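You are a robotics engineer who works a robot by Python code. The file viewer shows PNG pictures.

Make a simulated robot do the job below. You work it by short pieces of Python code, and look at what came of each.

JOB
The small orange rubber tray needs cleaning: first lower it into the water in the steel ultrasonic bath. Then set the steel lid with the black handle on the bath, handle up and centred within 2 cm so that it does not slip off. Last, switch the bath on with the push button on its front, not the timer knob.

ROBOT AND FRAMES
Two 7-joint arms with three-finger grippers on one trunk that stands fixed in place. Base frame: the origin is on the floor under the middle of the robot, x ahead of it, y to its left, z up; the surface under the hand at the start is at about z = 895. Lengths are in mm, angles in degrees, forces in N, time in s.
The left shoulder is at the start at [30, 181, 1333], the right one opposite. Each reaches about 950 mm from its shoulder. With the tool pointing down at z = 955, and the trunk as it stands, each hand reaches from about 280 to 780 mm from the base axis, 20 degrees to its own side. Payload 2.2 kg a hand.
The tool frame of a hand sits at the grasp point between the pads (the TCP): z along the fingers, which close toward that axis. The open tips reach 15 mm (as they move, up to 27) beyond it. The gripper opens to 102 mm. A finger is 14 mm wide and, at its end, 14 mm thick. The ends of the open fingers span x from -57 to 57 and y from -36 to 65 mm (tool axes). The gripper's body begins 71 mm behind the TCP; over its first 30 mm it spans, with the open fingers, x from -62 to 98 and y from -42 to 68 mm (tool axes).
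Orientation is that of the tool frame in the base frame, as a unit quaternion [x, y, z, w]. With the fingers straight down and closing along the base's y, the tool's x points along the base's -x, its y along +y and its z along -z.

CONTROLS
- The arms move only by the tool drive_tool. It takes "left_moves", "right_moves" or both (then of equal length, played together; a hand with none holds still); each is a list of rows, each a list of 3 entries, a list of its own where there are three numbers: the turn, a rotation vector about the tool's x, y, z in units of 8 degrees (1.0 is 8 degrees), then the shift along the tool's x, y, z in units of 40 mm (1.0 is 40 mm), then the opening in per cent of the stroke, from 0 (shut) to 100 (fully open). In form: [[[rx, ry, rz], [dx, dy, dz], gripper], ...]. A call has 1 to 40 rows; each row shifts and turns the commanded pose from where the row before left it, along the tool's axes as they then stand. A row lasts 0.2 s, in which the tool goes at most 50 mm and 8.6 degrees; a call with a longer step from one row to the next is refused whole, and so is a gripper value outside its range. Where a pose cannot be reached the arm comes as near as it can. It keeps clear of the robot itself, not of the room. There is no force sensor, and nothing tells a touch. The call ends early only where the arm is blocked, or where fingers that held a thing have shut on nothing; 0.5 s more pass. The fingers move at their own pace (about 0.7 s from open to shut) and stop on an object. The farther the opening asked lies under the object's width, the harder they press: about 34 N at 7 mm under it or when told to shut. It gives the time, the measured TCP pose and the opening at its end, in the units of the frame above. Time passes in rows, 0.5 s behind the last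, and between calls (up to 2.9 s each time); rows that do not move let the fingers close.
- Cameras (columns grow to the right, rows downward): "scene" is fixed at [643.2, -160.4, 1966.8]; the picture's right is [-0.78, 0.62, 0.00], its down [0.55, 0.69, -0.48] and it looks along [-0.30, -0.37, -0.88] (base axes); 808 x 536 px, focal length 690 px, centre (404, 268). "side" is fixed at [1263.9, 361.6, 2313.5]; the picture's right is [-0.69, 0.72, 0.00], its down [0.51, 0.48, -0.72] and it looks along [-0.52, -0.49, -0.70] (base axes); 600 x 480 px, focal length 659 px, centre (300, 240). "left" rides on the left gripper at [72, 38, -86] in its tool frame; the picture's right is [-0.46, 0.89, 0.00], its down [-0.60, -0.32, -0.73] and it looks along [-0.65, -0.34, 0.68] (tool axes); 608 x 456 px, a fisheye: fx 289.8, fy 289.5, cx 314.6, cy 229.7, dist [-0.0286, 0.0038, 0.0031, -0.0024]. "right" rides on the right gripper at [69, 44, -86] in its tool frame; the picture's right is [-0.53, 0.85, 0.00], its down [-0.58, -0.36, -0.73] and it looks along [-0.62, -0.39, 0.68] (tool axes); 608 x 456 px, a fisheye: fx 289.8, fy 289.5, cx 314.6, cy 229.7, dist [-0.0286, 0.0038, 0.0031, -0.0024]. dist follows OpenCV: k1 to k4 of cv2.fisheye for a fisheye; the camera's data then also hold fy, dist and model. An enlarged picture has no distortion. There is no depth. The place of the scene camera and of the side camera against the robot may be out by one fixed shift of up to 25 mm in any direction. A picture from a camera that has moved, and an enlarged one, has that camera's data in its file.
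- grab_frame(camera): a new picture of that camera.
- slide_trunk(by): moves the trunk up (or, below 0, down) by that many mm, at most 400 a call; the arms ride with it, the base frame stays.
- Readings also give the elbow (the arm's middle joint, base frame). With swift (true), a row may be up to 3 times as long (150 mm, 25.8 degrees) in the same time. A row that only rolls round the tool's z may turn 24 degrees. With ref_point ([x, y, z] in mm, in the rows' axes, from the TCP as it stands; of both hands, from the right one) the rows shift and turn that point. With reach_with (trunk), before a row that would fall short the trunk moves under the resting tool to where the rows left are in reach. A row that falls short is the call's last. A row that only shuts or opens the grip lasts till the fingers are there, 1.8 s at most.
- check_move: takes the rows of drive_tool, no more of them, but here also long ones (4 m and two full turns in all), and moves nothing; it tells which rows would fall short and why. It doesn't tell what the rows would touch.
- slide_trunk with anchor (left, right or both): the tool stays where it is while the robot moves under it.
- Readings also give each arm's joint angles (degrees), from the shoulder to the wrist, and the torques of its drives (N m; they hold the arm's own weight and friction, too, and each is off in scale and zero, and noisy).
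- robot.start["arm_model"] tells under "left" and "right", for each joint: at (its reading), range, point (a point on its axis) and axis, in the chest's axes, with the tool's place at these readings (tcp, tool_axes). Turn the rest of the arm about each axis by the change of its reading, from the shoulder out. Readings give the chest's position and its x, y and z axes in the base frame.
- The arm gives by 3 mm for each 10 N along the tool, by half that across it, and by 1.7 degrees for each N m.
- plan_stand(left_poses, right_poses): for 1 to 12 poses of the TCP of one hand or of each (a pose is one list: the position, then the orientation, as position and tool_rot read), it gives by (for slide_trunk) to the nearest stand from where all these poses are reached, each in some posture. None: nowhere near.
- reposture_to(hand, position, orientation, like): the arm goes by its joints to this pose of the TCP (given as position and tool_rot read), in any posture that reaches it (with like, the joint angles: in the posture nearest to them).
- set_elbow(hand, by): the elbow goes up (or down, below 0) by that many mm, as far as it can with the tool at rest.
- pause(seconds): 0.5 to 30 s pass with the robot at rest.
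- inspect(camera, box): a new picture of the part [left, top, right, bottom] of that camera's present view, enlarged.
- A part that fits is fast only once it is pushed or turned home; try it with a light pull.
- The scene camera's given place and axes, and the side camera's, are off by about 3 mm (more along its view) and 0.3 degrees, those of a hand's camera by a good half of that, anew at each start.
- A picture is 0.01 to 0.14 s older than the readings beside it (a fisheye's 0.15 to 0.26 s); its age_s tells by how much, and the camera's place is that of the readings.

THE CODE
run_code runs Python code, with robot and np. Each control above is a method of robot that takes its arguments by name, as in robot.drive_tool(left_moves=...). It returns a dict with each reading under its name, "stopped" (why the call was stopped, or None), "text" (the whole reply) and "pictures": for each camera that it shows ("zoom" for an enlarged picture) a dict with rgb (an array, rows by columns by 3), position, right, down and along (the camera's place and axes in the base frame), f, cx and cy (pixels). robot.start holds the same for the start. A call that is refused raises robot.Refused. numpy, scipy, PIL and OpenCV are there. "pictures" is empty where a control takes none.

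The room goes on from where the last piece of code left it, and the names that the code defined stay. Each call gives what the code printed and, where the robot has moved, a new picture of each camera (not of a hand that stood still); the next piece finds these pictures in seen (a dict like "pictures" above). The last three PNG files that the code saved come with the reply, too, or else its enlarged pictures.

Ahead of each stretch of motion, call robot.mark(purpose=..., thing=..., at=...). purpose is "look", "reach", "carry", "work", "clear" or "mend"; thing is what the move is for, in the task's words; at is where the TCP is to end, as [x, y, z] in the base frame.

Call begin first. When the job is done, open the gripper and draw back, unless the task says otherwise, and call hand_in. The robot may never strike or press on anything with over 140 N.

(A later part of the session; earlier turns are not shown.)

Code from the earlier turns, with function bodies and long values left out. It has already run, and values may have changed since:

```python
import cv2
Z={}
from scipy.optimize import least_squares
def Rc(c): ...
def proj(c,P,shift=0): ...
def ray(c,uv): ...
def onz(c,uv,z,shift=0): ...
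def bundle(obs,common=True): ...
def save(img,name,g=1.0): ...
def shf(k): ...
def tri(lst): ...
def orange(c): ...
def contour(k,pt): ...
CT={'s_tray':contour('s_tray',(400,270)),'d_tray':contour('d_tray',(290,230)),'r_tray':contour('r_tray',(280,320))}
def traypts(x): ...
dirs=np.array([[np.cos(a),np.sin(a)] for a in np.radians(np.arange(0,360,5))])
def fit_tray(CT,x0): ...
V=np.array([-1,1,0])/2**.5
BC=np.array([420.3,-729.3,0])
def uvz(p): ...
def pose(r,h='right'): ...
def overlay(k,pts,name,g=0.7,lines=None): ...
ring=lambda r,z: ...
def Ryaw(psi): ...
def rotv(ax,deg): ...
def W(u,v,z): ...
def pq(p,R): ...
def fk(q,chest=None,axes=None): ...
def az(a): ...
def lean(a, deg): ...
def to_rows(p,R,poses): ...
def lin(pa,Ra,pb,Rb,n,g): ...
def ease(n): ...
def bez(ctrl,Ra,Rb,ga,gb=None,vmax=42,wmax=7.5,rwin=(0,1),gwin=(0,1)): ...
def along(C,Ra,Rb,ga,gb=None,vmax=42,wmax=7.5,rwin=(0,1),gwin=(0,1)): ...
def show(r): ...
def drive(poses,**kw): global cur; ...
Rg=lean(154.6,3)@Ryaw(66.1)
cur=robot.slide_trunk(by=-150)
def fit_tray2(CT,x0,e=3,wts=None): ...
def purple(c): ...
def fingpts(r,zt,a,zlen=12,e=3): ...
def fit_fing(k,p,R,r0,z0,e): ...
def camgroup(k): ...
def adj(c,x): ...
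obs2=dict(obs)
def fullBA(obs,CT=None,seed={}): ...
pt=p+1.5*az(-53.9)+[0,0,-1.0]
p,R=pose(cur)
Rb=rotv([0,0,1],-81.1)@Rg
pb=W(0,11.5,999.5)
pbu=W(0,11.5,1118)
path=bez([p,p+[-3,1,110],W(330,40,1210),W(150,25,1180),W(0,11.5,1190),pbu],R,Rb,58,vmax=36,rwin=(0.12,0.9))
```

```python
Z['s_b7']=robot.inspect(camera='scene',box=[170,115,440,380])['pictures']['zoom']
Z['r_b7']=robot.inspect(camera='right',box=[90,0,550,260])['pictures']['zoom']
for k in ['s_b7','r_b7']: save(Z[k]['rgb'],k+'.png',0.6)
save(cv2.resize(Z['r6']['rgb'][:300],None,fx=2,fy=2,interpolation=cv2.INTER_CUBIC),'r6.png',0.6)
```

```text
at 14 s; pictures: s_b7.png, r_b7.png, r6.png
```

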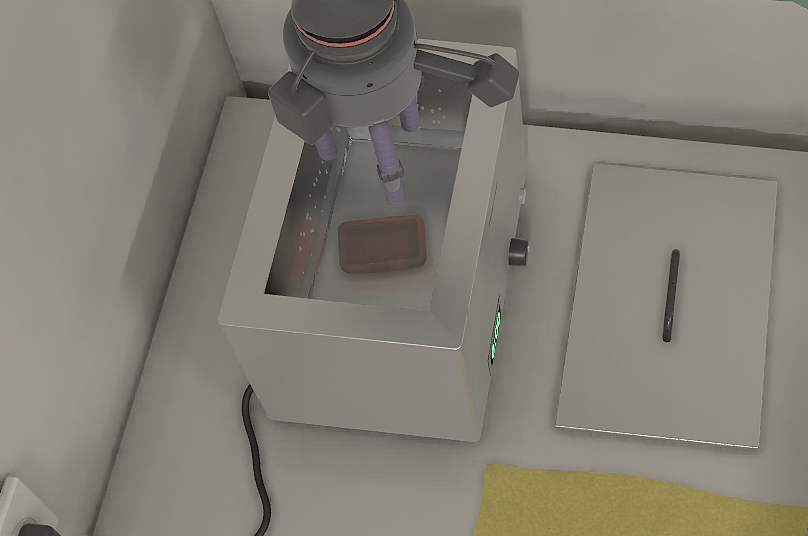

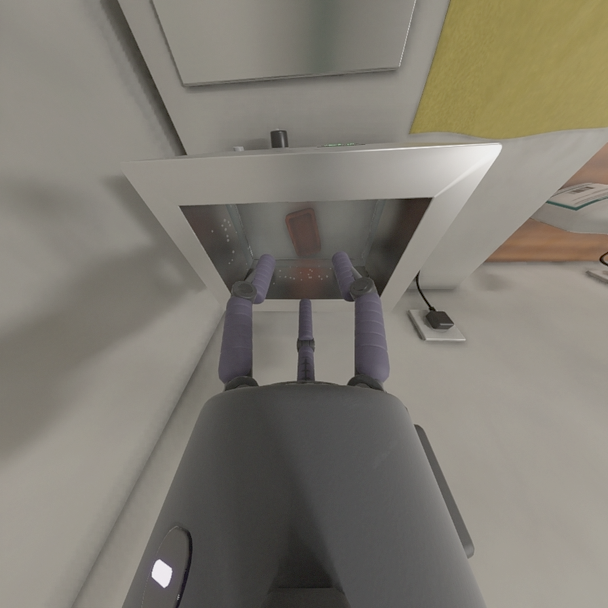

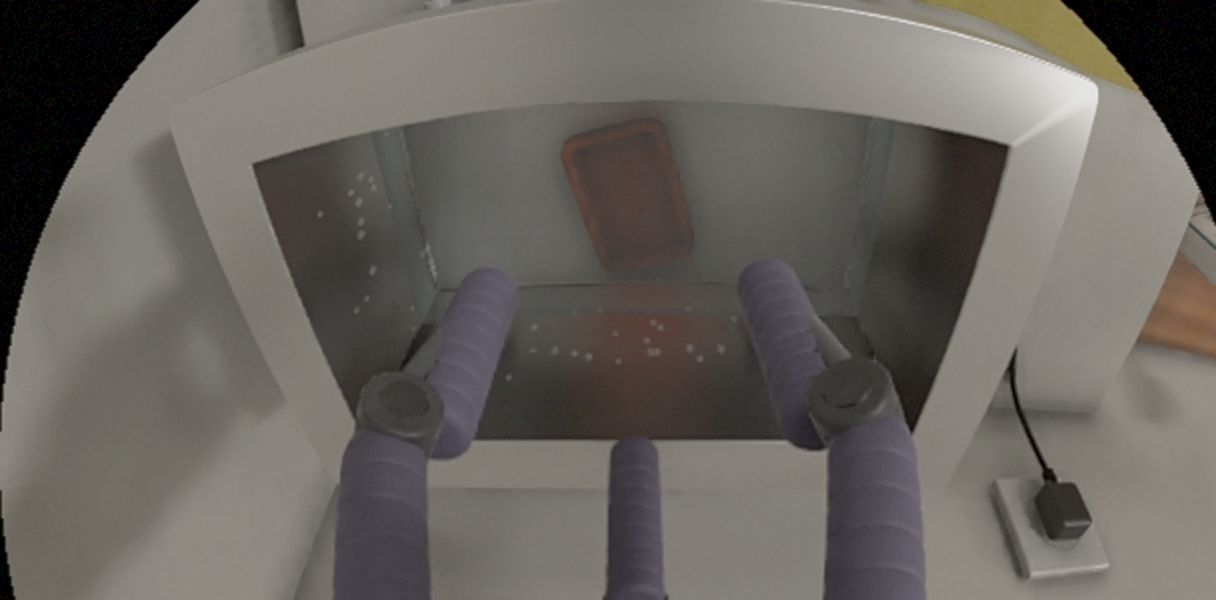

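```python
obs3=dict(obs2)
obs3['B']=obs2['B']+[('r6',85,63.5),('r_b7',120,163)]
obs3['C']=obs2['C']+[('r_b7',502,145),('s_b7',461,348)]
obs3['b']=obs2['b']+[('r6',126,81.5),('r_b7',178,206),('d_b6',416,46)]
obs3['c']=obs2['c']+[('r6',504.5,73),('r_b7',434,197),('s_b6',539,467),('d_b6',399,370)]
obs3['d']=obs2['d']+[('s_b6',52,418),('d_b6',115,374)]
obs3['L1']=obs2['L1']+[('r_b7',183,84)];obs3['L4']=obs2['L4']+[('r_b7',400,67)]
obs3['floor_a']=obs2['floor_a']+[('r6',219,145),('d_b6',178,222)]
obs3['btn']=obs2['btn']+[('r_b7',238,147)]
PP,TT,CAM=fullBA(obs3,CT)
def redmask(k,th):
    im=cv2.GaussianBlur(Z[k]['rgb'].astype(np.float32),(0,0),1.2)
    return im
out={'r_b6':[(188,248),(191,231),(203,216),(260,197),(320,180),(336,182),(348,194),(368,290),(387,395),(387,414),(378,428),(275,453),(260,450),(251,440),(220,350)],
's_b6':[(269,228),(273,213),(287,205),(390,194),(498,185),(514,188),(522,203),(530,315),(524,334),(508,341),(305,360),(288,356),(275,340)]}
def fit_tray3(out,x0):
    def res(x):
        pp=traypts(np.r_[x,70.3,46.5,14.1,8.8,3]);r=[]
        for k in out:
            c=CAM(k);sc=np.linalg.norm(pp.mean(0)-c['position'])/c['f']
            r+=list(((proj(c,pp)@dirs.T).max(0)-(np.array(out[k])@dirs.T).max(0))*sc)
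        return np.array(r)
    s=least_squares(res,x0);print(s.x,uvz(s.x[:3]),np.sqrt(np.mean(s.fun**2)));return s.x
TB=fit_tray3(out,[420,-729,974,-30])
c=CAM('r6')
for uv in [(219,145),(423,143),(320,141),(203,66),(434,62)]: print('floor edge',uvz(onz(c,uv,972)))
for uv in [(240,219.5),(400,219.5),(320,51)]: print('rim edge',uvz(onz(c,uv,1076)))
```

```text
shift [  2.4  -6.  -13.5] rms 0.4
[[ 0.08 -0.13  2.46  0.16 -0.01  0.11]
 [-0.19  0.17 -1.27  0.03 -0.08 -0.05]
 [-0.76  0.32 -2.49 -0.03  0.05  0.04]
 [-0.13  0.09 -1.65 -0.    0.09 -0.04]]
A [ 384.2 -885.8 1075.6] [-136.2  -85.1 1075.6] [2.2 3.9 4.4]
B [ 261.5 -764.8 1073.5] [-137.3   87.2 1073.5] [1.4 1.9 2.2]
C [ 449.7 -574.  1074.4] [ 130.7   89.  1074.4] [0.7 0.8 1.2]
D [ 573.7 -695.6 1076.9] [ 132.3  -84.6 1076.9] [0.8 1.3 1.7]
a [ 383.6 -847.2 1075.3] [-109.3  -57.4 1075.3] [1.1 2.1 2.3]
b [ 299.8 -761.6 1075.7] [-108.    62.4 1075.7] [1.  1.4 1.6]
c [ 449.9 -612.2 1074.7] [ 103.8   61.9 1074.7] [0.6 0.7 1.1]
d [ 534.6 -696.8 1074.7] [ 103.8  -57.8 1074.7] [0.7 1.1 1.4]
L1 [ 206.9 -732.6  899.9] [-153.3  148.6  899.9] [1.5 1.7 2.8]
L2 [  90.9 -613.4  901.9] [-150.9  314.9  901.9] [3.1 2.5 4.5]
L3 [ 274.  -431.2  899.4] [107.4 314.2 899.4] [1.2 1.2 2.3]
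L4 [ 391.4 -548.3  900.3] [107.5 148.4 900.3] [0.8 0.9 1.6]
btn [ 286.3 -730.4  923.6] [-95.5  93.9 923.6] [1.1 1.5 2.2]
floor_a [ 383.7 -844.6  969.9] [-107.4  -55.7  969.9] [1.  1.6 1.9]
tray [ 684.1 -495.2  898.3  -53.7   70.4   46.5   14.2    8.8] [0.5 0.6 1.  0.2 0.3 0.4 0.5 0.6]
[ 421.5 -737.8  966.   -32.1] [ -5.1  -6.8 966. ] 0.47687709835409114
floor edge [-106.2  -52.   972. ]
floor edge [101.2 -51.3 972. ]
floor edge [ -2.3 -52.8 972. ]
floor edge [-103.1   35.5  972. ]
floor edge [ 98.2  34.9 972. ]
rim edge [ -58.4  -54.3 1076. ]
rim edge [  57.9  -53.7 1076. ]
rim edge [   3.6   62.4 1076. ]
at 14 s; pictures: none, as the robot has not moved
```

```python
Rm=Ryaw(57.9)
pm=np.array([TB[0],TB[1],0])+7.5*az(147.9)+[0,0,1003]
robot.mark(purpose='mend',thing='small orange rubber tray',at=[float(pm[0]),float(pm[1]),996.])
p,R=pose(cur)
path=bez([p,W(-5,2,1100),pm+[0,0,60],pm],R,Rm,58,72,vmax=20,wmax=8,rwin=(0,0.7),gwin=(0.5,0.8))
print(uvz(pm),len(path))
drive(path)
Z['r_m1']=robot.inspect(camera='right',box=[185,60,445,320])['pictures']['zoom']
Z['s_m1']=robot.inspect(camera='scene',box=[205,115,385,300])['pictures']['zoom']
Z['d_m1']=robot.inspect(camera='side',box=[180,165,290,253])['pictures']['zoom']
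for k in ['r_m1','s_m1','d_m1']: save(Z[k]['rgb'],k+'.png',0.55)
```

```text
[  -6.8    0.5 1003. ] 18
t 18.0 stopped None p [ 414.  -734.  1003.3] uvz [  -7.8    1.1 1003.3] open 70.5 
 q [52.6, 38.3, 8.8, 50.6, -13.4, 66.4, -106.9] 
 tq [-4.95, -24.52, -16.79, -9.29, -0.13, -0.2, 0.11] elbow uvz [  25.3  336.2 1338.7] chest [2.6, -2.8, 1181.8]
 rows 18 err [-1.2 -0.2  0.3] [-0.4  0.2  0.2]
at 18 s; pictures: scene, right, side, r_m1.png, s_m1.png, d_m1.png
```

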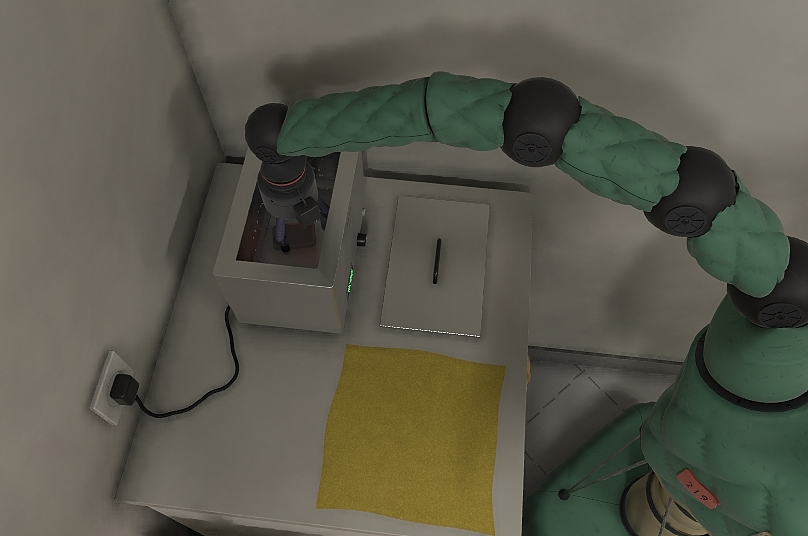

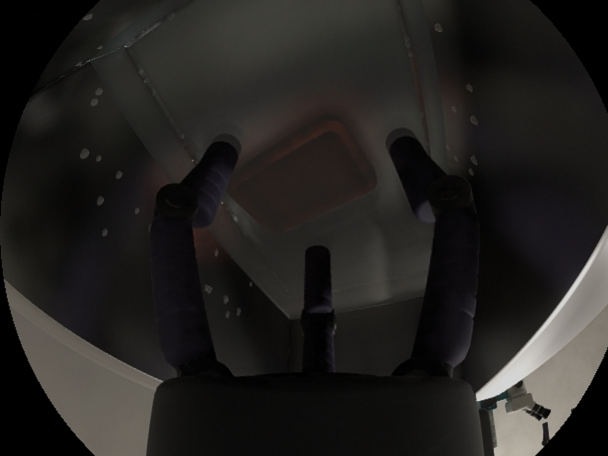

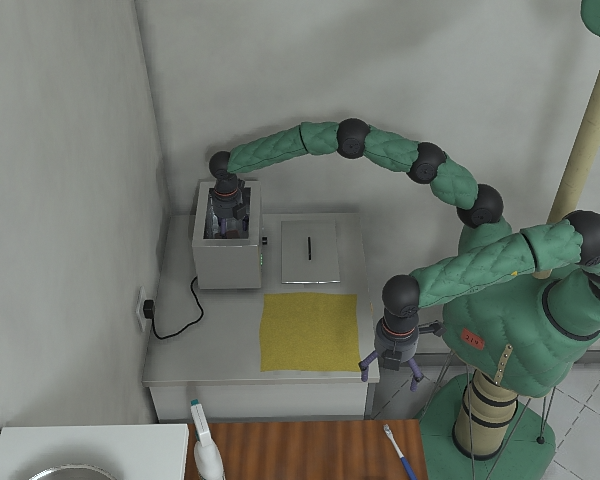

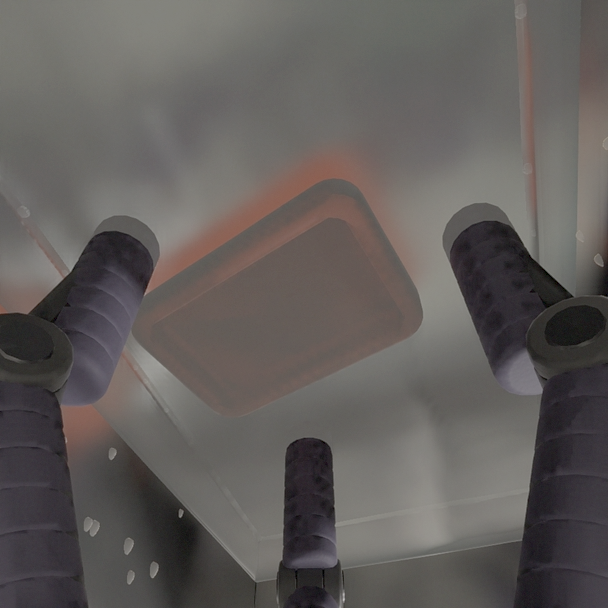

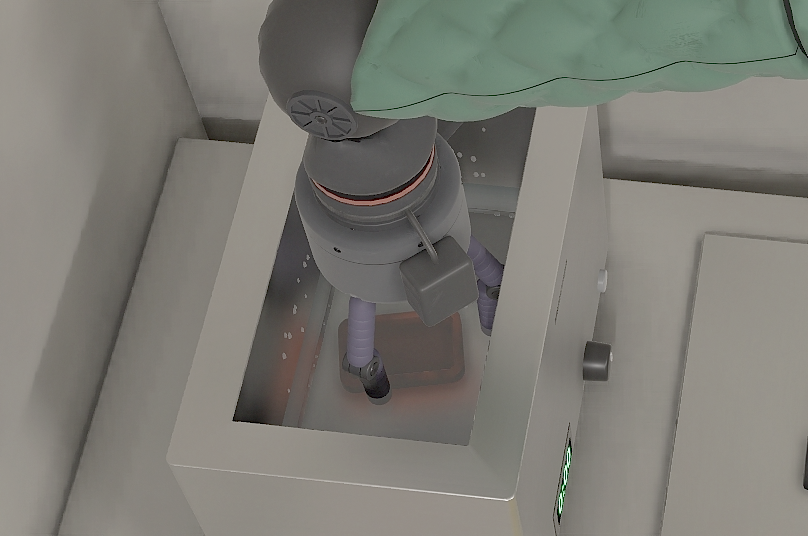

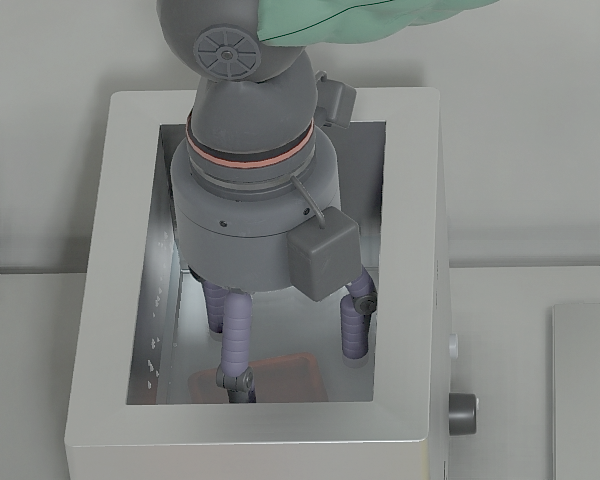

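```python
out['r_m1']=[(318,182),(334,178),(351,183),(361,193),(420,299),(424,316),(420,329),(408,338),(240,416),(226,416),(213,409),(137,340),(131,326),(134,308),(146,293)]
TB=fit_tray3(out,[420,-729,974,-30])
TB1=fit_tray3({'r_m1':out['r_m1']},[420,-729,974,-30])
p,R=pose(cur)
for t in [TB,TB1]: print('top in tool',(np.array([t[0],t[1],t[2]+14.1])-p)@R)
```

```text
[ 422.2 -738.2  966.4  -32.2] [ -4.9  -7.6 966.4] 1.1484881091521453
[ 423.8 -739.4  966.9  -31.4] [ -4.7  -9.6 966.9] 0.26029898594041956
top in tool [-1.  -9.1 22.8]
top in tool [ -0.8 -11.2  22.3]
at 18 s; pictures: none, as the robot has not moved
```

```python
p,R=pose(cur)
pm=p+R@np.array([-0.9,-2.3,0])+[0,0,-10.3]
drive(bez([p,pm],R,Rm,72,vmax=6)+[(pm,Rm,40)])
Z['r_m2']=robot.inspect(camera='right',box=[185,60,445,320])['pictures']['zoom']
Z['s_m2']=robot.inspect(camera='scene',box=[205,115,385,300])['pictures']['zoom']
for k in ['r_m2','s_m2']: save(Z[k]['rgb'],k+'.png',0.55)
```

```text
t 20.4 stopped None p [ 415.6 -735.9  993.8] uvz [ -8.   -1.3 993.8] open 51.9 
 q [52.8, 39.9, 8.5, 49.5, -12.8, 66.5, -107.3] 
 tq [-5.75, -23.31, -16.19, -9.03, -0.03, -0.19, 0.05] elbow uvz [  23.7  331.8 1329. ] chest [2.4, -2.6, 1181.9]
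 rows 4 err [-0.8 -1.4  0.8] [0.3 0.  0.3]
at 20 s; pictures: scene, right, side, r_m2.png, s_m2.png
```

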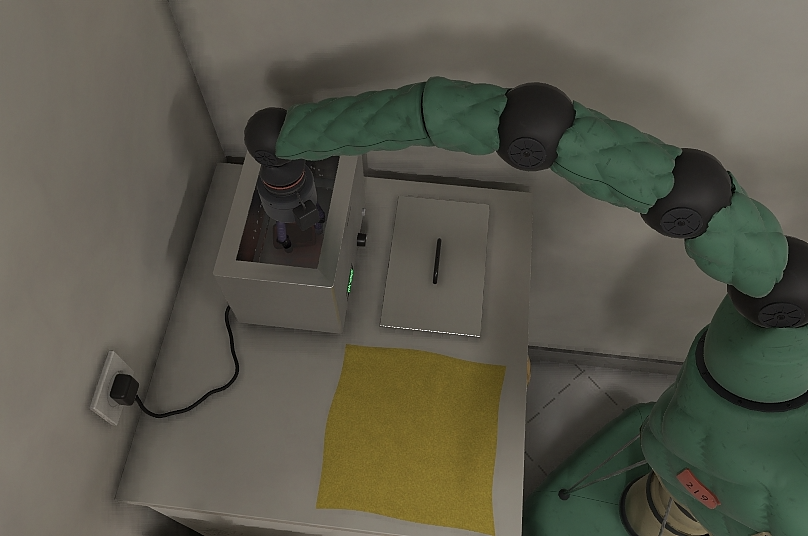

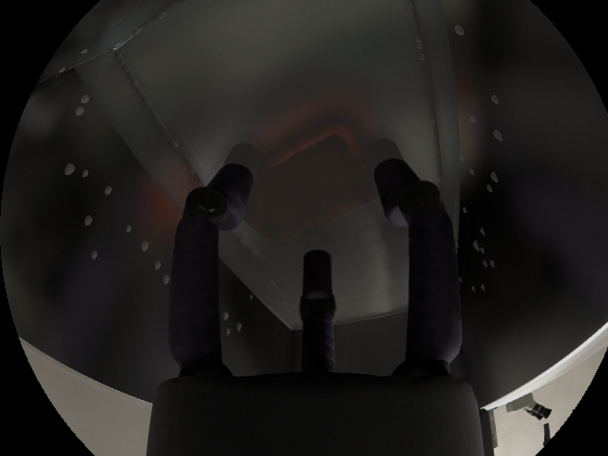

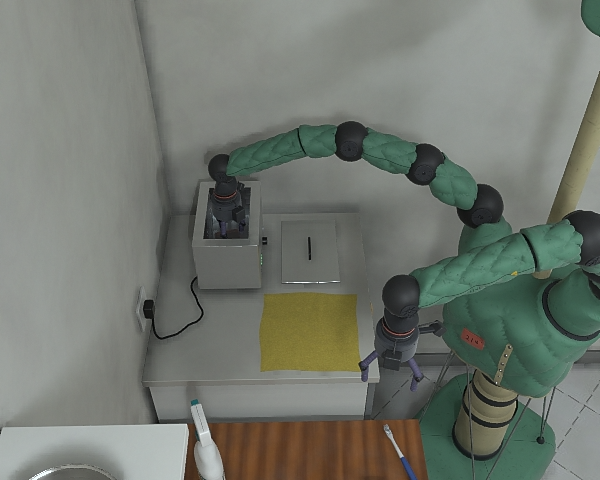

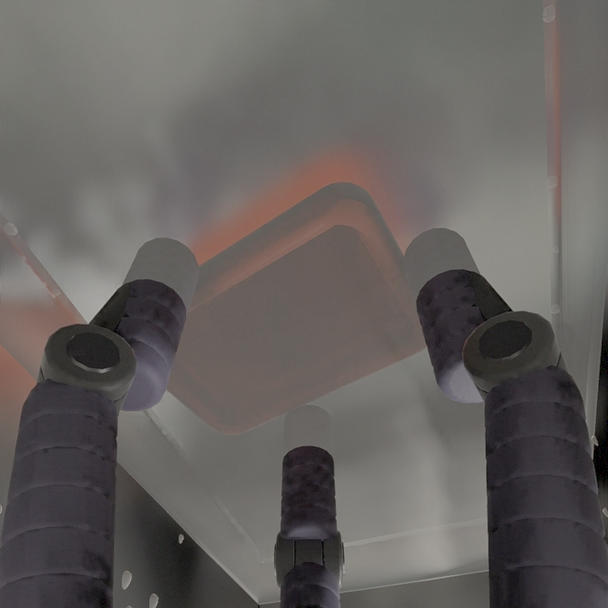

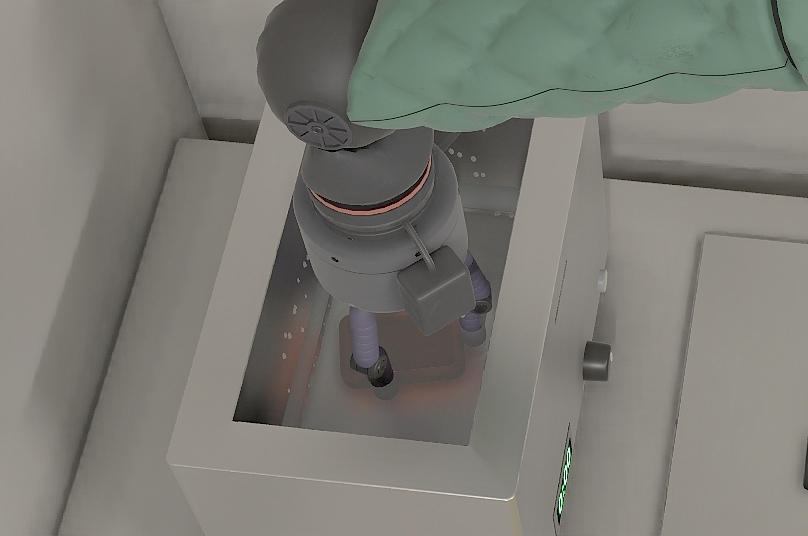

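```python
p,R=pose(cur); p_m=p.copy()
top=p+[1.5,1.5,38]
robot.mark(purpose='mend',thing='small orange rubber tray',at=[float(x) for x in top])
drive(bez([p,top],R,R,40,vmax=10))
Z['r_m3']=robot.inspect(camera='right',box=[185,60,445,320])['pictures']['zoom']
if cur['stopped'] is None and cur['right_opening']>48:
    low=p_m+[1.5,1.5,0.3]
    robot.mark(purpose='carry',thing='small orange rubber tray',at=[float(x) for x in low])
    p,R=pose(cur)
    drive(bez([p,low],R,R,40,vmax=8))
Z['r_m4']=robot.inspect(camera='right',box=[185,60,445,320])['pictures']['zoom']
for k in ['r_m3','r_m4']: save(Z[k]['rgb'],k+'.png',0.55)
```

```text
t 22.0 stopped None p [ 421.1 -734.6 1030.2] uvz [  -3.2   -4.3 1030.2] open 51.9 
 q [51.8, 38.5, 6.9, 48.8, -12.8, 70.2, -107.1] 
 tq [-4.96, -24.14, -17.61, -9.35, -0.06, -0.03, 0.07] elbow uvz [  24.8  338.5 1345.8] chest [2.7, -2.9, 1181.8]
 rows 6 err [ 4.  -0.2 -1.6] [ 0.1 -0.1 -0. ]
t 24.4 stopped None p [ 415.4 -732.2  993.6] uvz [ -5.5   1.4 993.6] open 51.9 
 q [52.8, 38.9, 9.1, 50.6, -12.9, 65.7, -107.1] 
 tq [-4.3, -23.09, -15.91, -9.23, -0.18, -0.05, 0.06] elbow uvz [  22.6  337.6 1334. ] chest [2.5, -2.6, 1181.9]
 rows 7 err [-1.7  2.2 -0.5] [-0.1  0.1  0. ]
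at 24 s; pictures: scene, right, side, r_m3.png, r_m4.png
```

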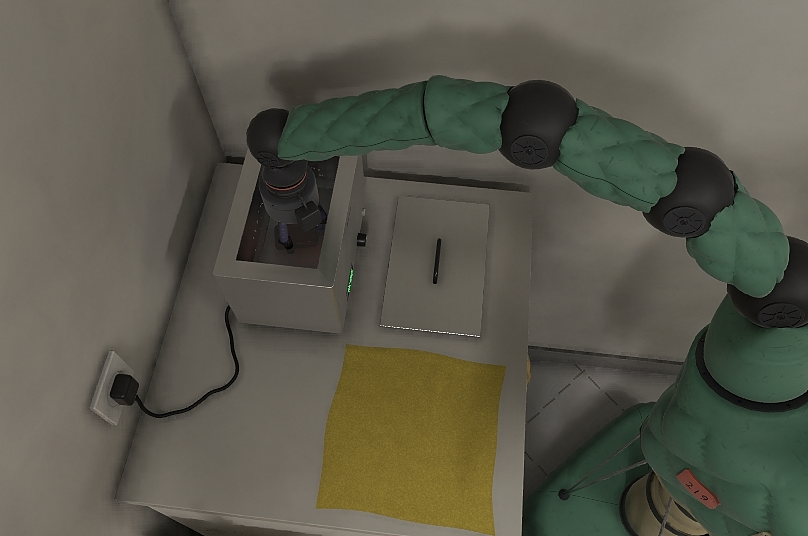

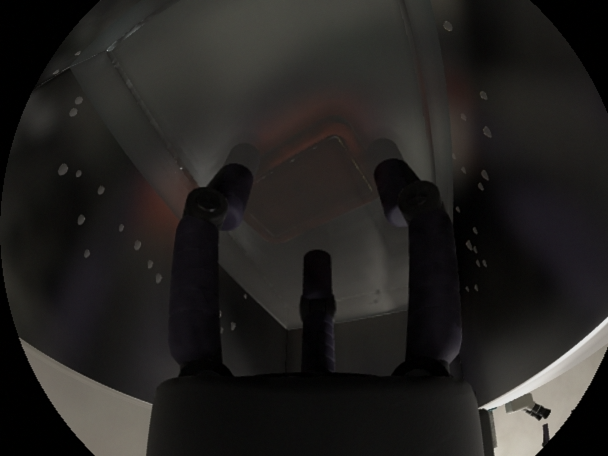

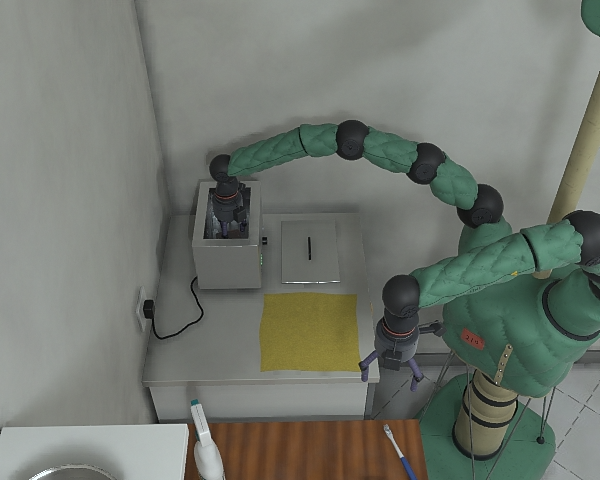

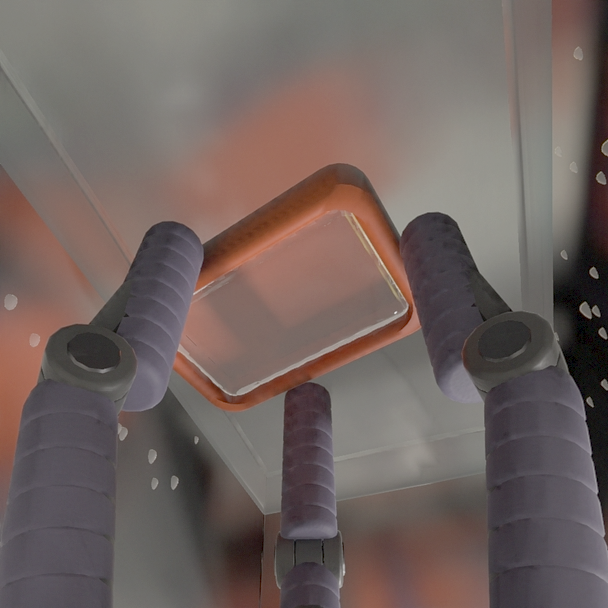

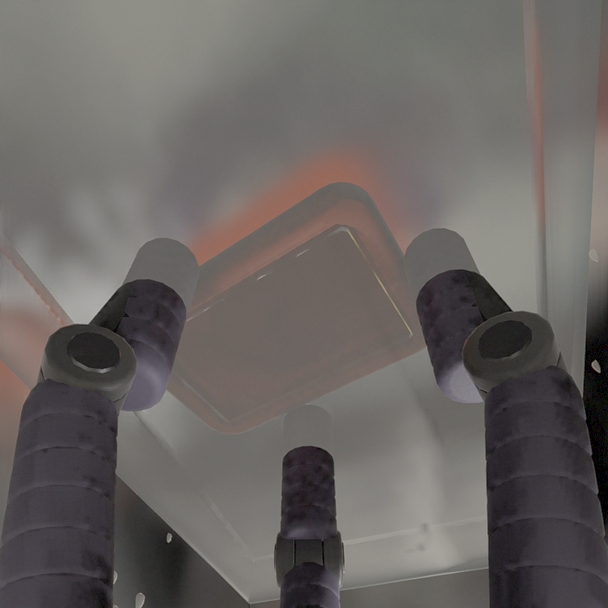

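```python
p,R=pose(cur)
up=np.array([p[0],p[1],1105.])
robot.mark(purpose='clear',thing='small orange rubber tray',at=[float(x) for x in up])
drive([(p,R,67)]+bez([p,up],R,R,67,vmax=28))
Z['r_m5']=robot.grab_frame(camera='right')['pictures']['right']
Rl_=Ryaw(-15)
pl_=W(-21.5,235,930); plpre=W(-21.5,235,975)
robot.mark(purpose='reach',thing='steel lid with the black handle',at=[float(x) for x in pl_])
p,R=pose(cur)
path=bez([p,p+[0,0,80],W(-15,150,1190),W(-21.5,235,1120),plpre],R,Rl_,67,55,vmax=40,rwin=(0.05,0.9),gwin=(0.3,0.6))
for a,b,g in path: print(uvz(a))
drive(path)
Z['r_l1']=robot.inspect(camera='right',box=[195,30,435,270])['pictures']['zoom']
Z['s_l1']=robot.inspect(camera='scene',box=[205,115,385,300])['pictures']['zoom']
Z['d_l1']=robot.inspect(camera='side',box=[255,200,365,288])['pictures']['zoom']
for k in ['r_l1','s_l1','d_l1']: save(Z[k]['rgb'],k+'.png',0.65)
```

```text
t 26.7 stopped None p [ 413.7 -731.6 1105. ] uvz [  -6.3    3.  1105. ] open 66.1 
 q [50.6, 35.2, 3.8, 47.6, -12.6, 78.0, -107.6] 
 tq [-3.86, -23.84, -17.09, -9.71, -0.07, -0.02, 0.06] elbow uvz [  27.5  349.5 1373.7] chest [2.6, -2.7, 1181.8]
 rows 7 err [-1.7  0.6  0. ] [0.1 0.1 0. ]
[  -6.3    3.2 1108.9]
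[  -6.4    5.4 1120.6]
[  -7.    15.  1137.7]
[  -8.4   37.2 1153.6]
[ -10.3   67.7 1161.3]
[ -12.3   99.2 1160.5]
[ -14.2  129.7 1152.8]
[ -16.1  158.  1139. ]
[ -17.8  182.8 1119.6]
[ -19.2  203.  1095.4]
[ -20.3  218.  1067.6]
[ -21.   228.  1037.7]
[ -21.3  232.9 1010.5]
[-21.5 234.6 990.8]
[-21.5 235.  979. ]
[-21.5 235.  975. ]
t 30.6 stopped None p [ 243.7 -577.5  974.2] uvz [-17.5 232.2 974.2] open 54.2 
 q [60.1, -1.2, 29.9, 98.0, -16.4, 36.6, -32.9] 
 tq [-1.79, -15.13, -13.68, -6.77, -0.22, -0.1, 0.18] elbow uvz [   2.4  473.5 1462.3] chest [1.9, -3.7, 1181.9]
 rows 16 err [ 4.8  0.8 -0.8] [-0.1  0.  -0.4]
at 31 s; pictures: scene, right, side, r_l1.png, s_l1.png, d_l1.png
```

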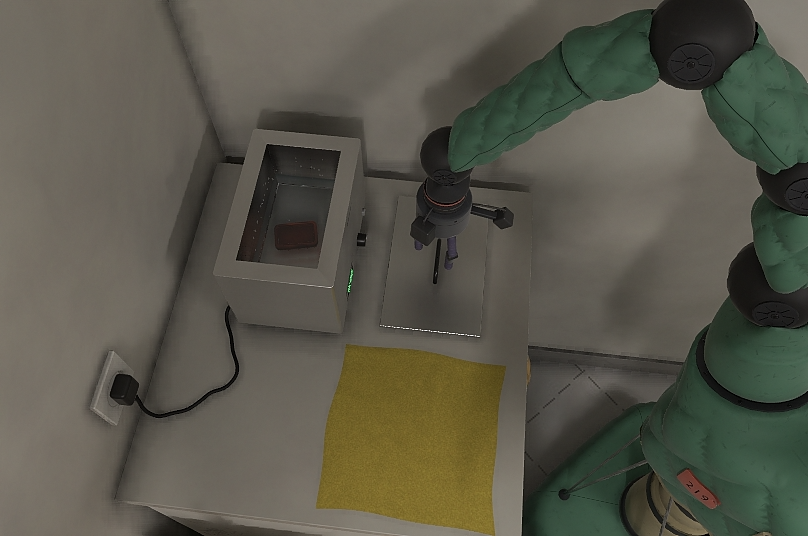

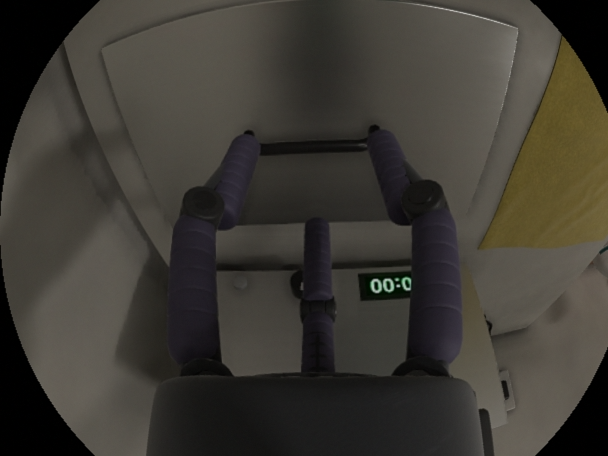

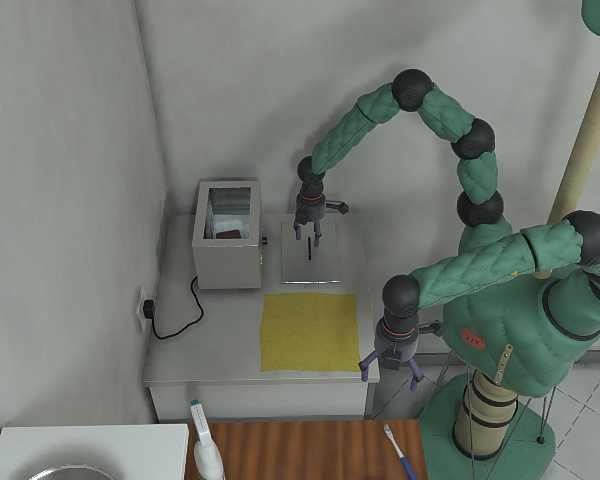

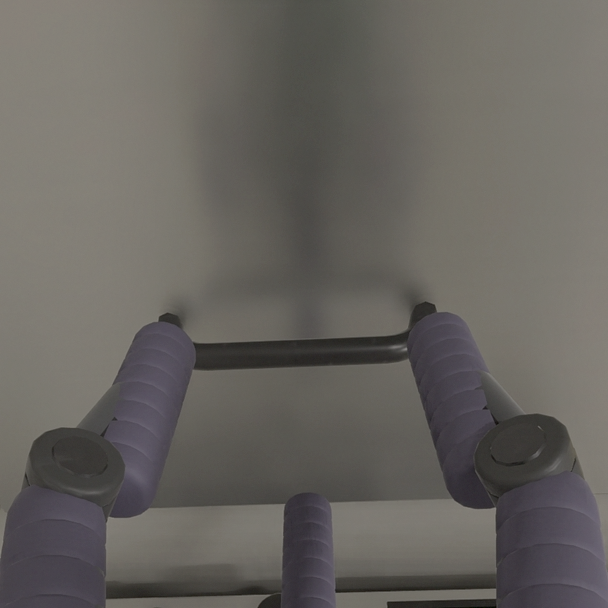

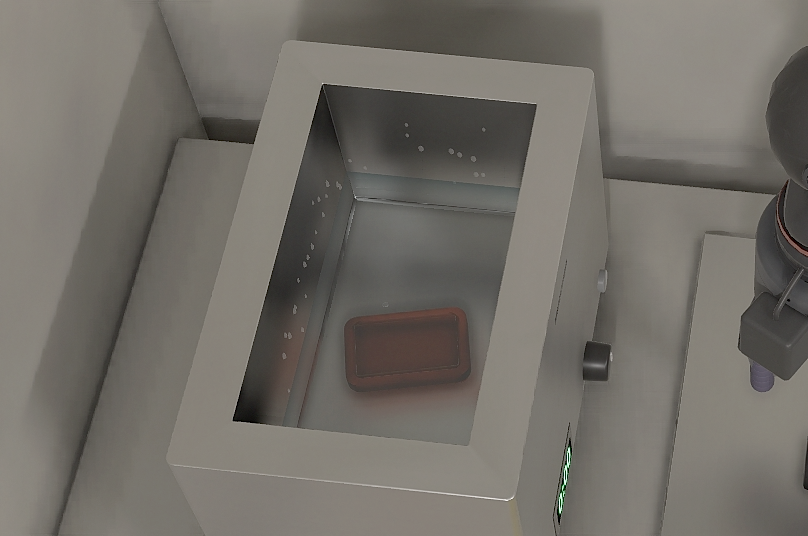

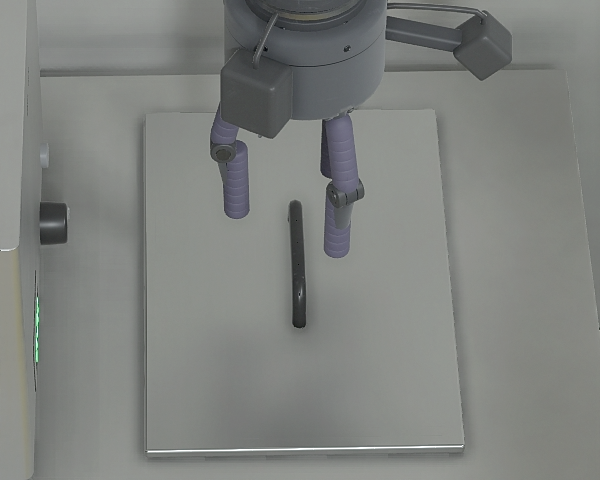

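```python
Z['r8']=seen['right']
Z['r_btn']=robot.inspect(camera='right',box=[205,240,325,330])['pictures']['zoom']
save(cv2.resize(Z['r8']['rgb'][:330],None,fx=2,fy=2,interpolation=cv2.INTER_CUBIC),'r8.png',0.55)
save(Z['r_btn']['rgb'],'r_btn.png',0.55)
obs4=dict(obs3)
obs4['L2']=obs3['L2']+[('r8',101,47)];obs4['L3']=obs3['L3']+[('r8',518,28)]
obs4['btn']=obs3['btn']+[('r8',240,283)]
obs4['H1']=[('r_l1',169,321),('r_h',113,45),('l_h2',133,506)]
obs4['H2']=[('r_l1',424,310),('r_h',430,147),('l_h2',250,542),('s_h',381,453),('d_lid',329,295)]
del obs4['floor_a']
PP,TT,CAM=fullBA(obs4,CT)
def onv(c,uv,v): d=ray(c,uv);s=(v-(c['position']-BC)@V)/(d@V);return c['position']+s*d
vh=uvz((PP['H1']+PP['H2'])/2)[1]
for uv in [(200,357),(300,353),(400,348),(300,340),(300,366)]: print(uvz(onv(CAM('r_l1'),uv,vh)))
print('lid centre',uvz(sum(PP[k] for k in ['L1','L2','L3','L4'])/4),'bath',uvz(sum(PP[k] for k in 'abcd')/4))
```

```text
shift [  2.4  -6.2 -13.4] rms 0.4
[[ 0.   -0.2   2.5   0.18 -0.03  0.12]
 [-0.11  0.22 -1.37  0.03 -0.08 -0.05]
 [-0.68  0.54 -2.52 -0.04  0.04  0.05]
 [ 0.1   0.04 -1.77  0.01  0.08 -0.08]]
A [ 384.2 -885.7 1075.7] [-136.1  -85.  1075.7] [2.2 3.9 4.4]
B [ 261.4 -764.8 1073.4] [-137.5   87.3 1073.4] [1.4 1.9 2.2]
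C [ 449.7 -574.  1074.2] [ 130.6   89.1 1074.2] [0.7 0.8 1.2]
D [ 573.7 -695.5 1076.9] [ 132.4  -84.6 1076.9] [0.8 1.3 1.7]
a [ 383.5 -847.2 1075.3] [-109.4  -57.3 1075.3] [1.1 2.  2.2]
b [ 299.5 -761.9 1075.2] [-108.4   62.4 1075.2] [1.  1.3 1.5]
c [ 449.8 -612.2 1074.4] [ 103.7   61.9 1074.4] [0.6 0.7 1. ]
d [ 534.6 -696.8 1074.6] [ 103.8  -57.8 1074.6] [0.7 1.1 1.4]
L1 [ 206.6 -732.7  899.6] [-153.5  148.7  899.6] [1.5 1.7 2.7]
L2 [  90.3 -613.5  900.9] [-151.5  315.3  900.9] [2.8 2.4 4.2]
L3 [ 274.4 -431.1  899.6] [107.7 314.  899.6] [0.8 0.8 1.3]
L4 [ 391.3 -548.3  899.9] [107.5 148.5 899.9] [0.8 0.9 1.6]
btn [ 285.8 -730.9  922.7] [-96.3  93.9 922.7] [0.9 1.1 1.5]
H1 [ 212.8 -609.6  900.9] [-62.1 231.4 900.9] [0.9 1.2 2. ]
H2 [ 269.1 -553.8  901.3] [ 17.1 231.  901.3] [0.8 0.8 1.4]
tray [ 684.1 -495.1  898.3  -53.8   70.4   46.5   14.2    8.8] [0.5 0.6 1.  0.2 0.3 0.4 0.5 0.6]
[-50.  231.2 921.9]
[-21.1 231.2 922.1]
[  7.4 231.2 921.8]
[-21.2 231.2 914.9]
[-21.1 231.2 928.9]
lid centre [-22.5 231.6 900. ] bath [  -2.6    2.3 1074.9]
at 31 s; pictures: r8.png, r_btn.png
```

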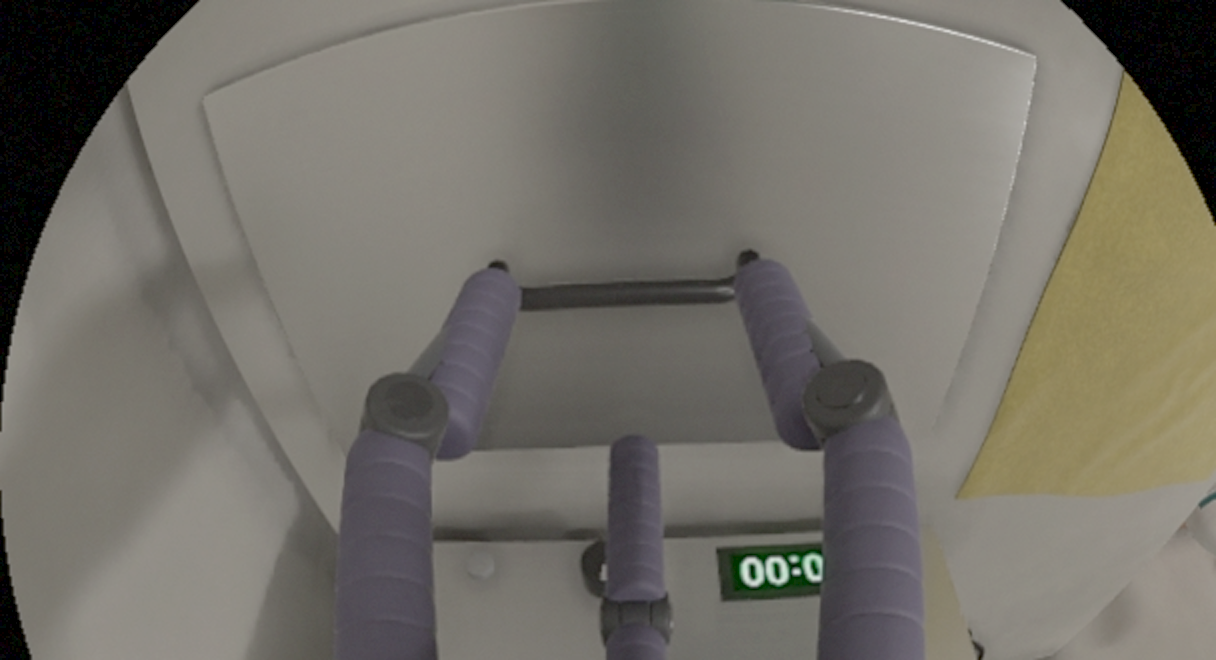

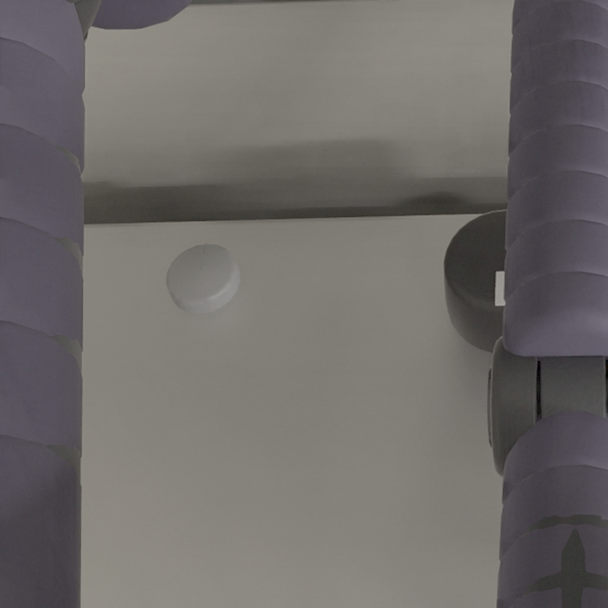

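```python
pl_=W(-22.5,234.9,930.5)
robot.mark(purpose='reach',thing='steel lid with the black handle',at=[float(x) for x in pl_])
p,R=pose(cur)
drive(bez([p,pl_+[0,0,20],pl_],R,Rl_,55,45,vmax=14))
p,R=pose(cur)
drive([(pl_,Rl_,30),(pl_,Rl_,0)])
Z['r_l2']=robot.inspect(camera='right',box=[195,60,435,300])['pictures']['zoom']
Z['d_l2']=robot.inspect(camera='side',box=[255,200,365,288])['pictures']['zoom']
for k in ['r_l2','d_l2']: save(Z[k]['rgb'],k+'.png',0.65)
```

```text
t 32.1 stopped None p [ 234.3 -579.   929.4] uvz [-25.2 237.8 929.4] open 44.3 
 q [62.1, 3.0, 32.4, 96.8, -17.7, 31.2, -33.4] 
 tq [-2.39, -16.12, -13.29, -6.27, -0.2, -0.14, 0.14] elbow uvz [  -4.4  447.7 1436.3] chest [1.8, -3.6, 1181.9]
 rows 5 err [-4.   0.1 -1.1] [ 0.2 -0.   0.2]
t 33.4 stopped None p [ 239.2 -580.5  930.8] uvz [-22.8 233.3 930.8] open 11.2 
 q [61.7, 2.9, 32.4, 96.6, -17.6, 30.9, -33.1] 
 tq [-2.11, -17.03, -14.39, -6.32, -0.12, -0.28, 0.06] elbow uvz [  -1.4  447.  1439. ] chest [1.8, -3.7, 1181.8]
 rows 2 err [ 0.9 -1.4  0.3] [-0.2 -0.4  0.1]
at 33 s; pictures: scene, right, side, r_l2.png, d_l2.png
```

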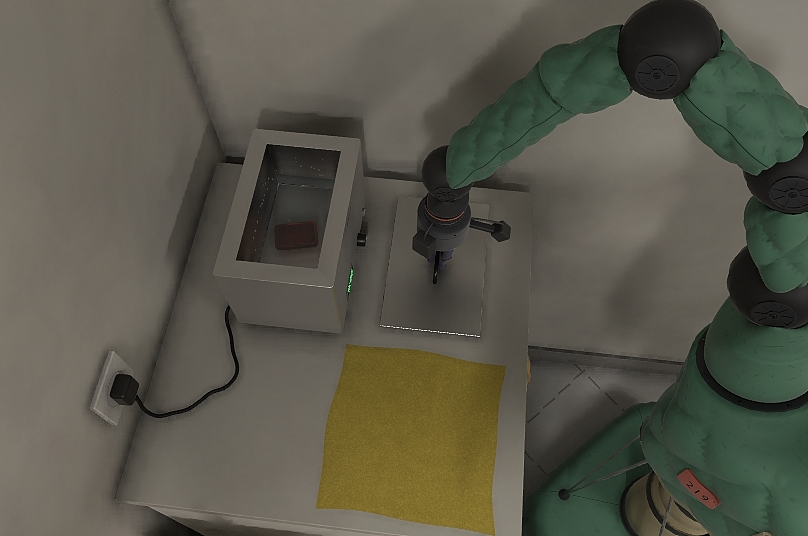

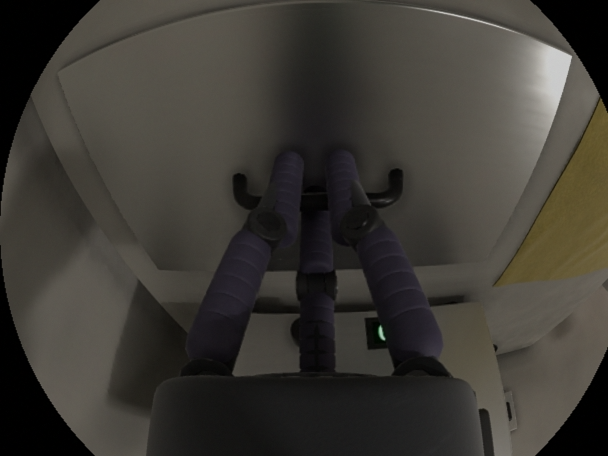

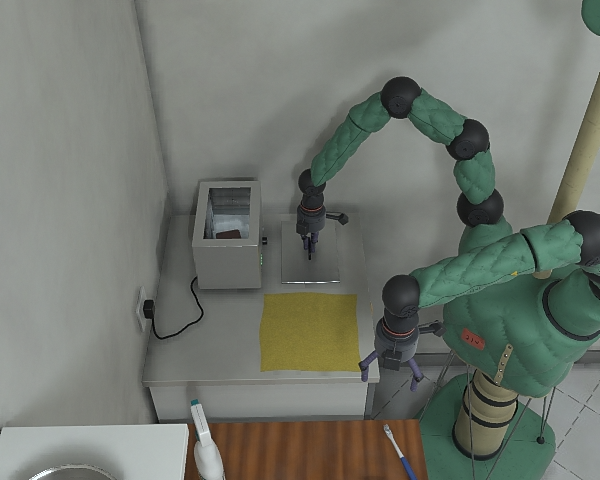

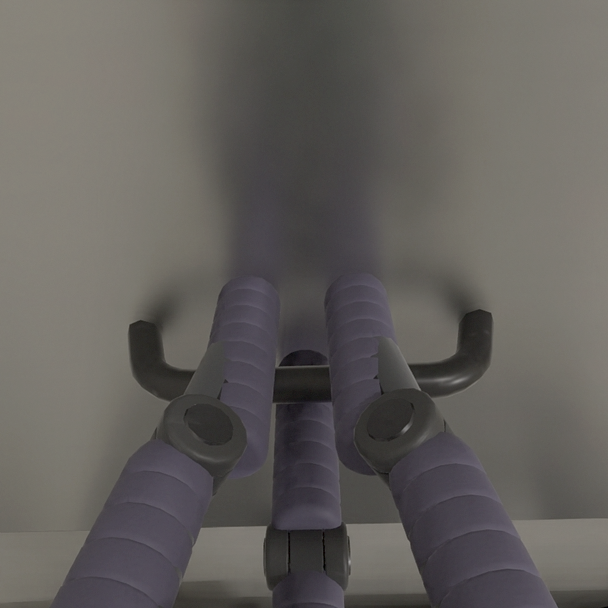

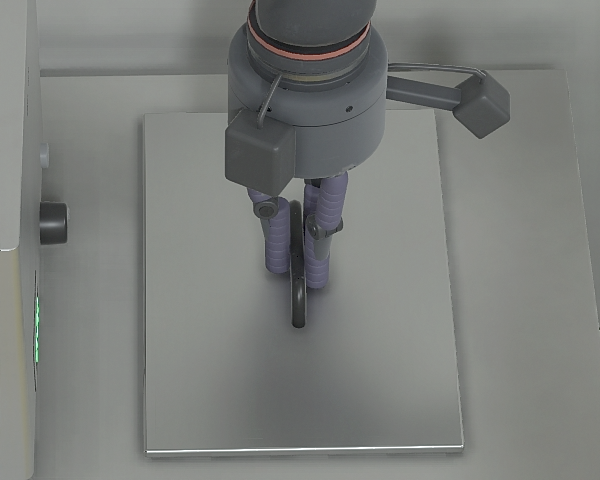

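```python
p,R=pose(cur); p_lp=p.copy()
lid_off=uvz(p)-np.array([-22.5,231.6,0])
pset=W(-2.6+lid_off[0],2.3+lid_off[1]+0.7,1111)
robot.mark(purpose='carry',thing='steel lid with the black handle',at=[float(x) for x in pset])
ref=cv2.cvtColor(Z['r_l2']['rgb'],cv2.COLOR_RGB2GRAY)
def slip():
    z=robot.inspect(camera='right',box=[195,60,435,300])['pictures']['zoom']
    g=cv2.cvtColor(z['rgb'],cv2.COLOR_RGB2GRAY);o=[]
    for x0,y0,x1,y1 in [(115,310,180,400),(435,300,505,395)]:
        m=cv2.matchTemplate(g[y0-50:y1+50,x0-40:x1+40],ref[y0:y1,x0:x1],cv2.TM_CCOEFF_NORMED)
        _,v,_,l=cv2.minMaxLoc(m);o.append((l[0]-40,l[1]-50,round(v,2)))
    return o,z
drive(bez([p,p+[0,0,30]],R,Rl_,0,vmax=12))
o,Z['r_l3']=slip();print(o)
if cur['stopped'] is None and all(abs(a)<8 and abs(b)<8 and v>0.6 for a,b,v in o):
    p,R=pose(cur)
    path=bez([p,p+[0,0,150],W(-20,255,1215),W(-8,110,1160),pset+[0,0,55],pset+[0,0,14]],R,Rl_,0,vmax=30)
    for a,b,g in path: print(uvz(a))
    drive(path)
    o,Z['r_l4']=slip();print(o)
Z['s_l4']=robot.inspect(camera='scene',box=[195,105,395,310])['pictures']['zoom']
Z['d_l4']=robot.inspect(camera='side',box=[175,165,290,257])['pictures']['zoom']
```

```text
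t 34.7 stopped None p [ 240.  -578.9  961.3] uvz [-21.1 233.8 961.3] open 11.2 
 q [60.5, -0.1, 30.8, 97.8, -17.6, 35.0, -32.5] 
 tq [-2.33, -16.54, -14.24, -6.81, -0.15, -0.02, 0.18] elbow uvz [   0.1  463.  1455.4] chest [1.9, -3.8, 1181.8]
 rows 4 err [0.8 1.6 0.5] [-0.2  0.4  0.1]
[(0, 0, 1.0), (0, 0, 1.0)]
[-21.1 233.8 964.3]
[-21.1 233.9 973.3]
[-21.1 234.  988.4]
[ -21.1  234.3 1009.5]
[ -20.9  234.2 1036.4]
[ -20.6  232.9 1065. ]
[ -19.9  228.9 1093.3]
[ -18.8  220.  1120.4]
[ -17.1  203.1 1143.2]
[ -14.9  178.8 1157.8]
[ -12.7  151.1 1164.4]
[ -10.5  122.6 1165.8]
[  -8.5   94.1 1164. ]
[  -6.6   65.9 1159.7]
[  -4.9   39.9 1153.2]
[  -3.8   20.3 1145.4]
[  -3.1    8.6 1136.2]
[  -3.     4.9 1128. ]
[  -2.9    4.7 1125. ]
t 38.9 stopped None p [ 415.3 -727.9 1125.3] uvz [  -2.5    4.5 1125.3] open 11.2 
 q [49.9, 34.2, 4.2, 45.8, -12.9, 80.4, -34.1] 
 tq [-5.09, -24.62, -17.7, -10.07, -0.11, -0.16, 0.14] elbow uvz [  31.9  356.7 1377.9] chest [4.3, -2.6, 1181.7]
 rows 19 err [0.4 0.2 0.3] [ 0.1 -0.  -0.4]
[(0, 0, 0.98), (1, -1, 0.98)]
at 39 s; pictures: scene, right, side, 115_zoom.png, 116_zoom.png, 117_zoom.png
```

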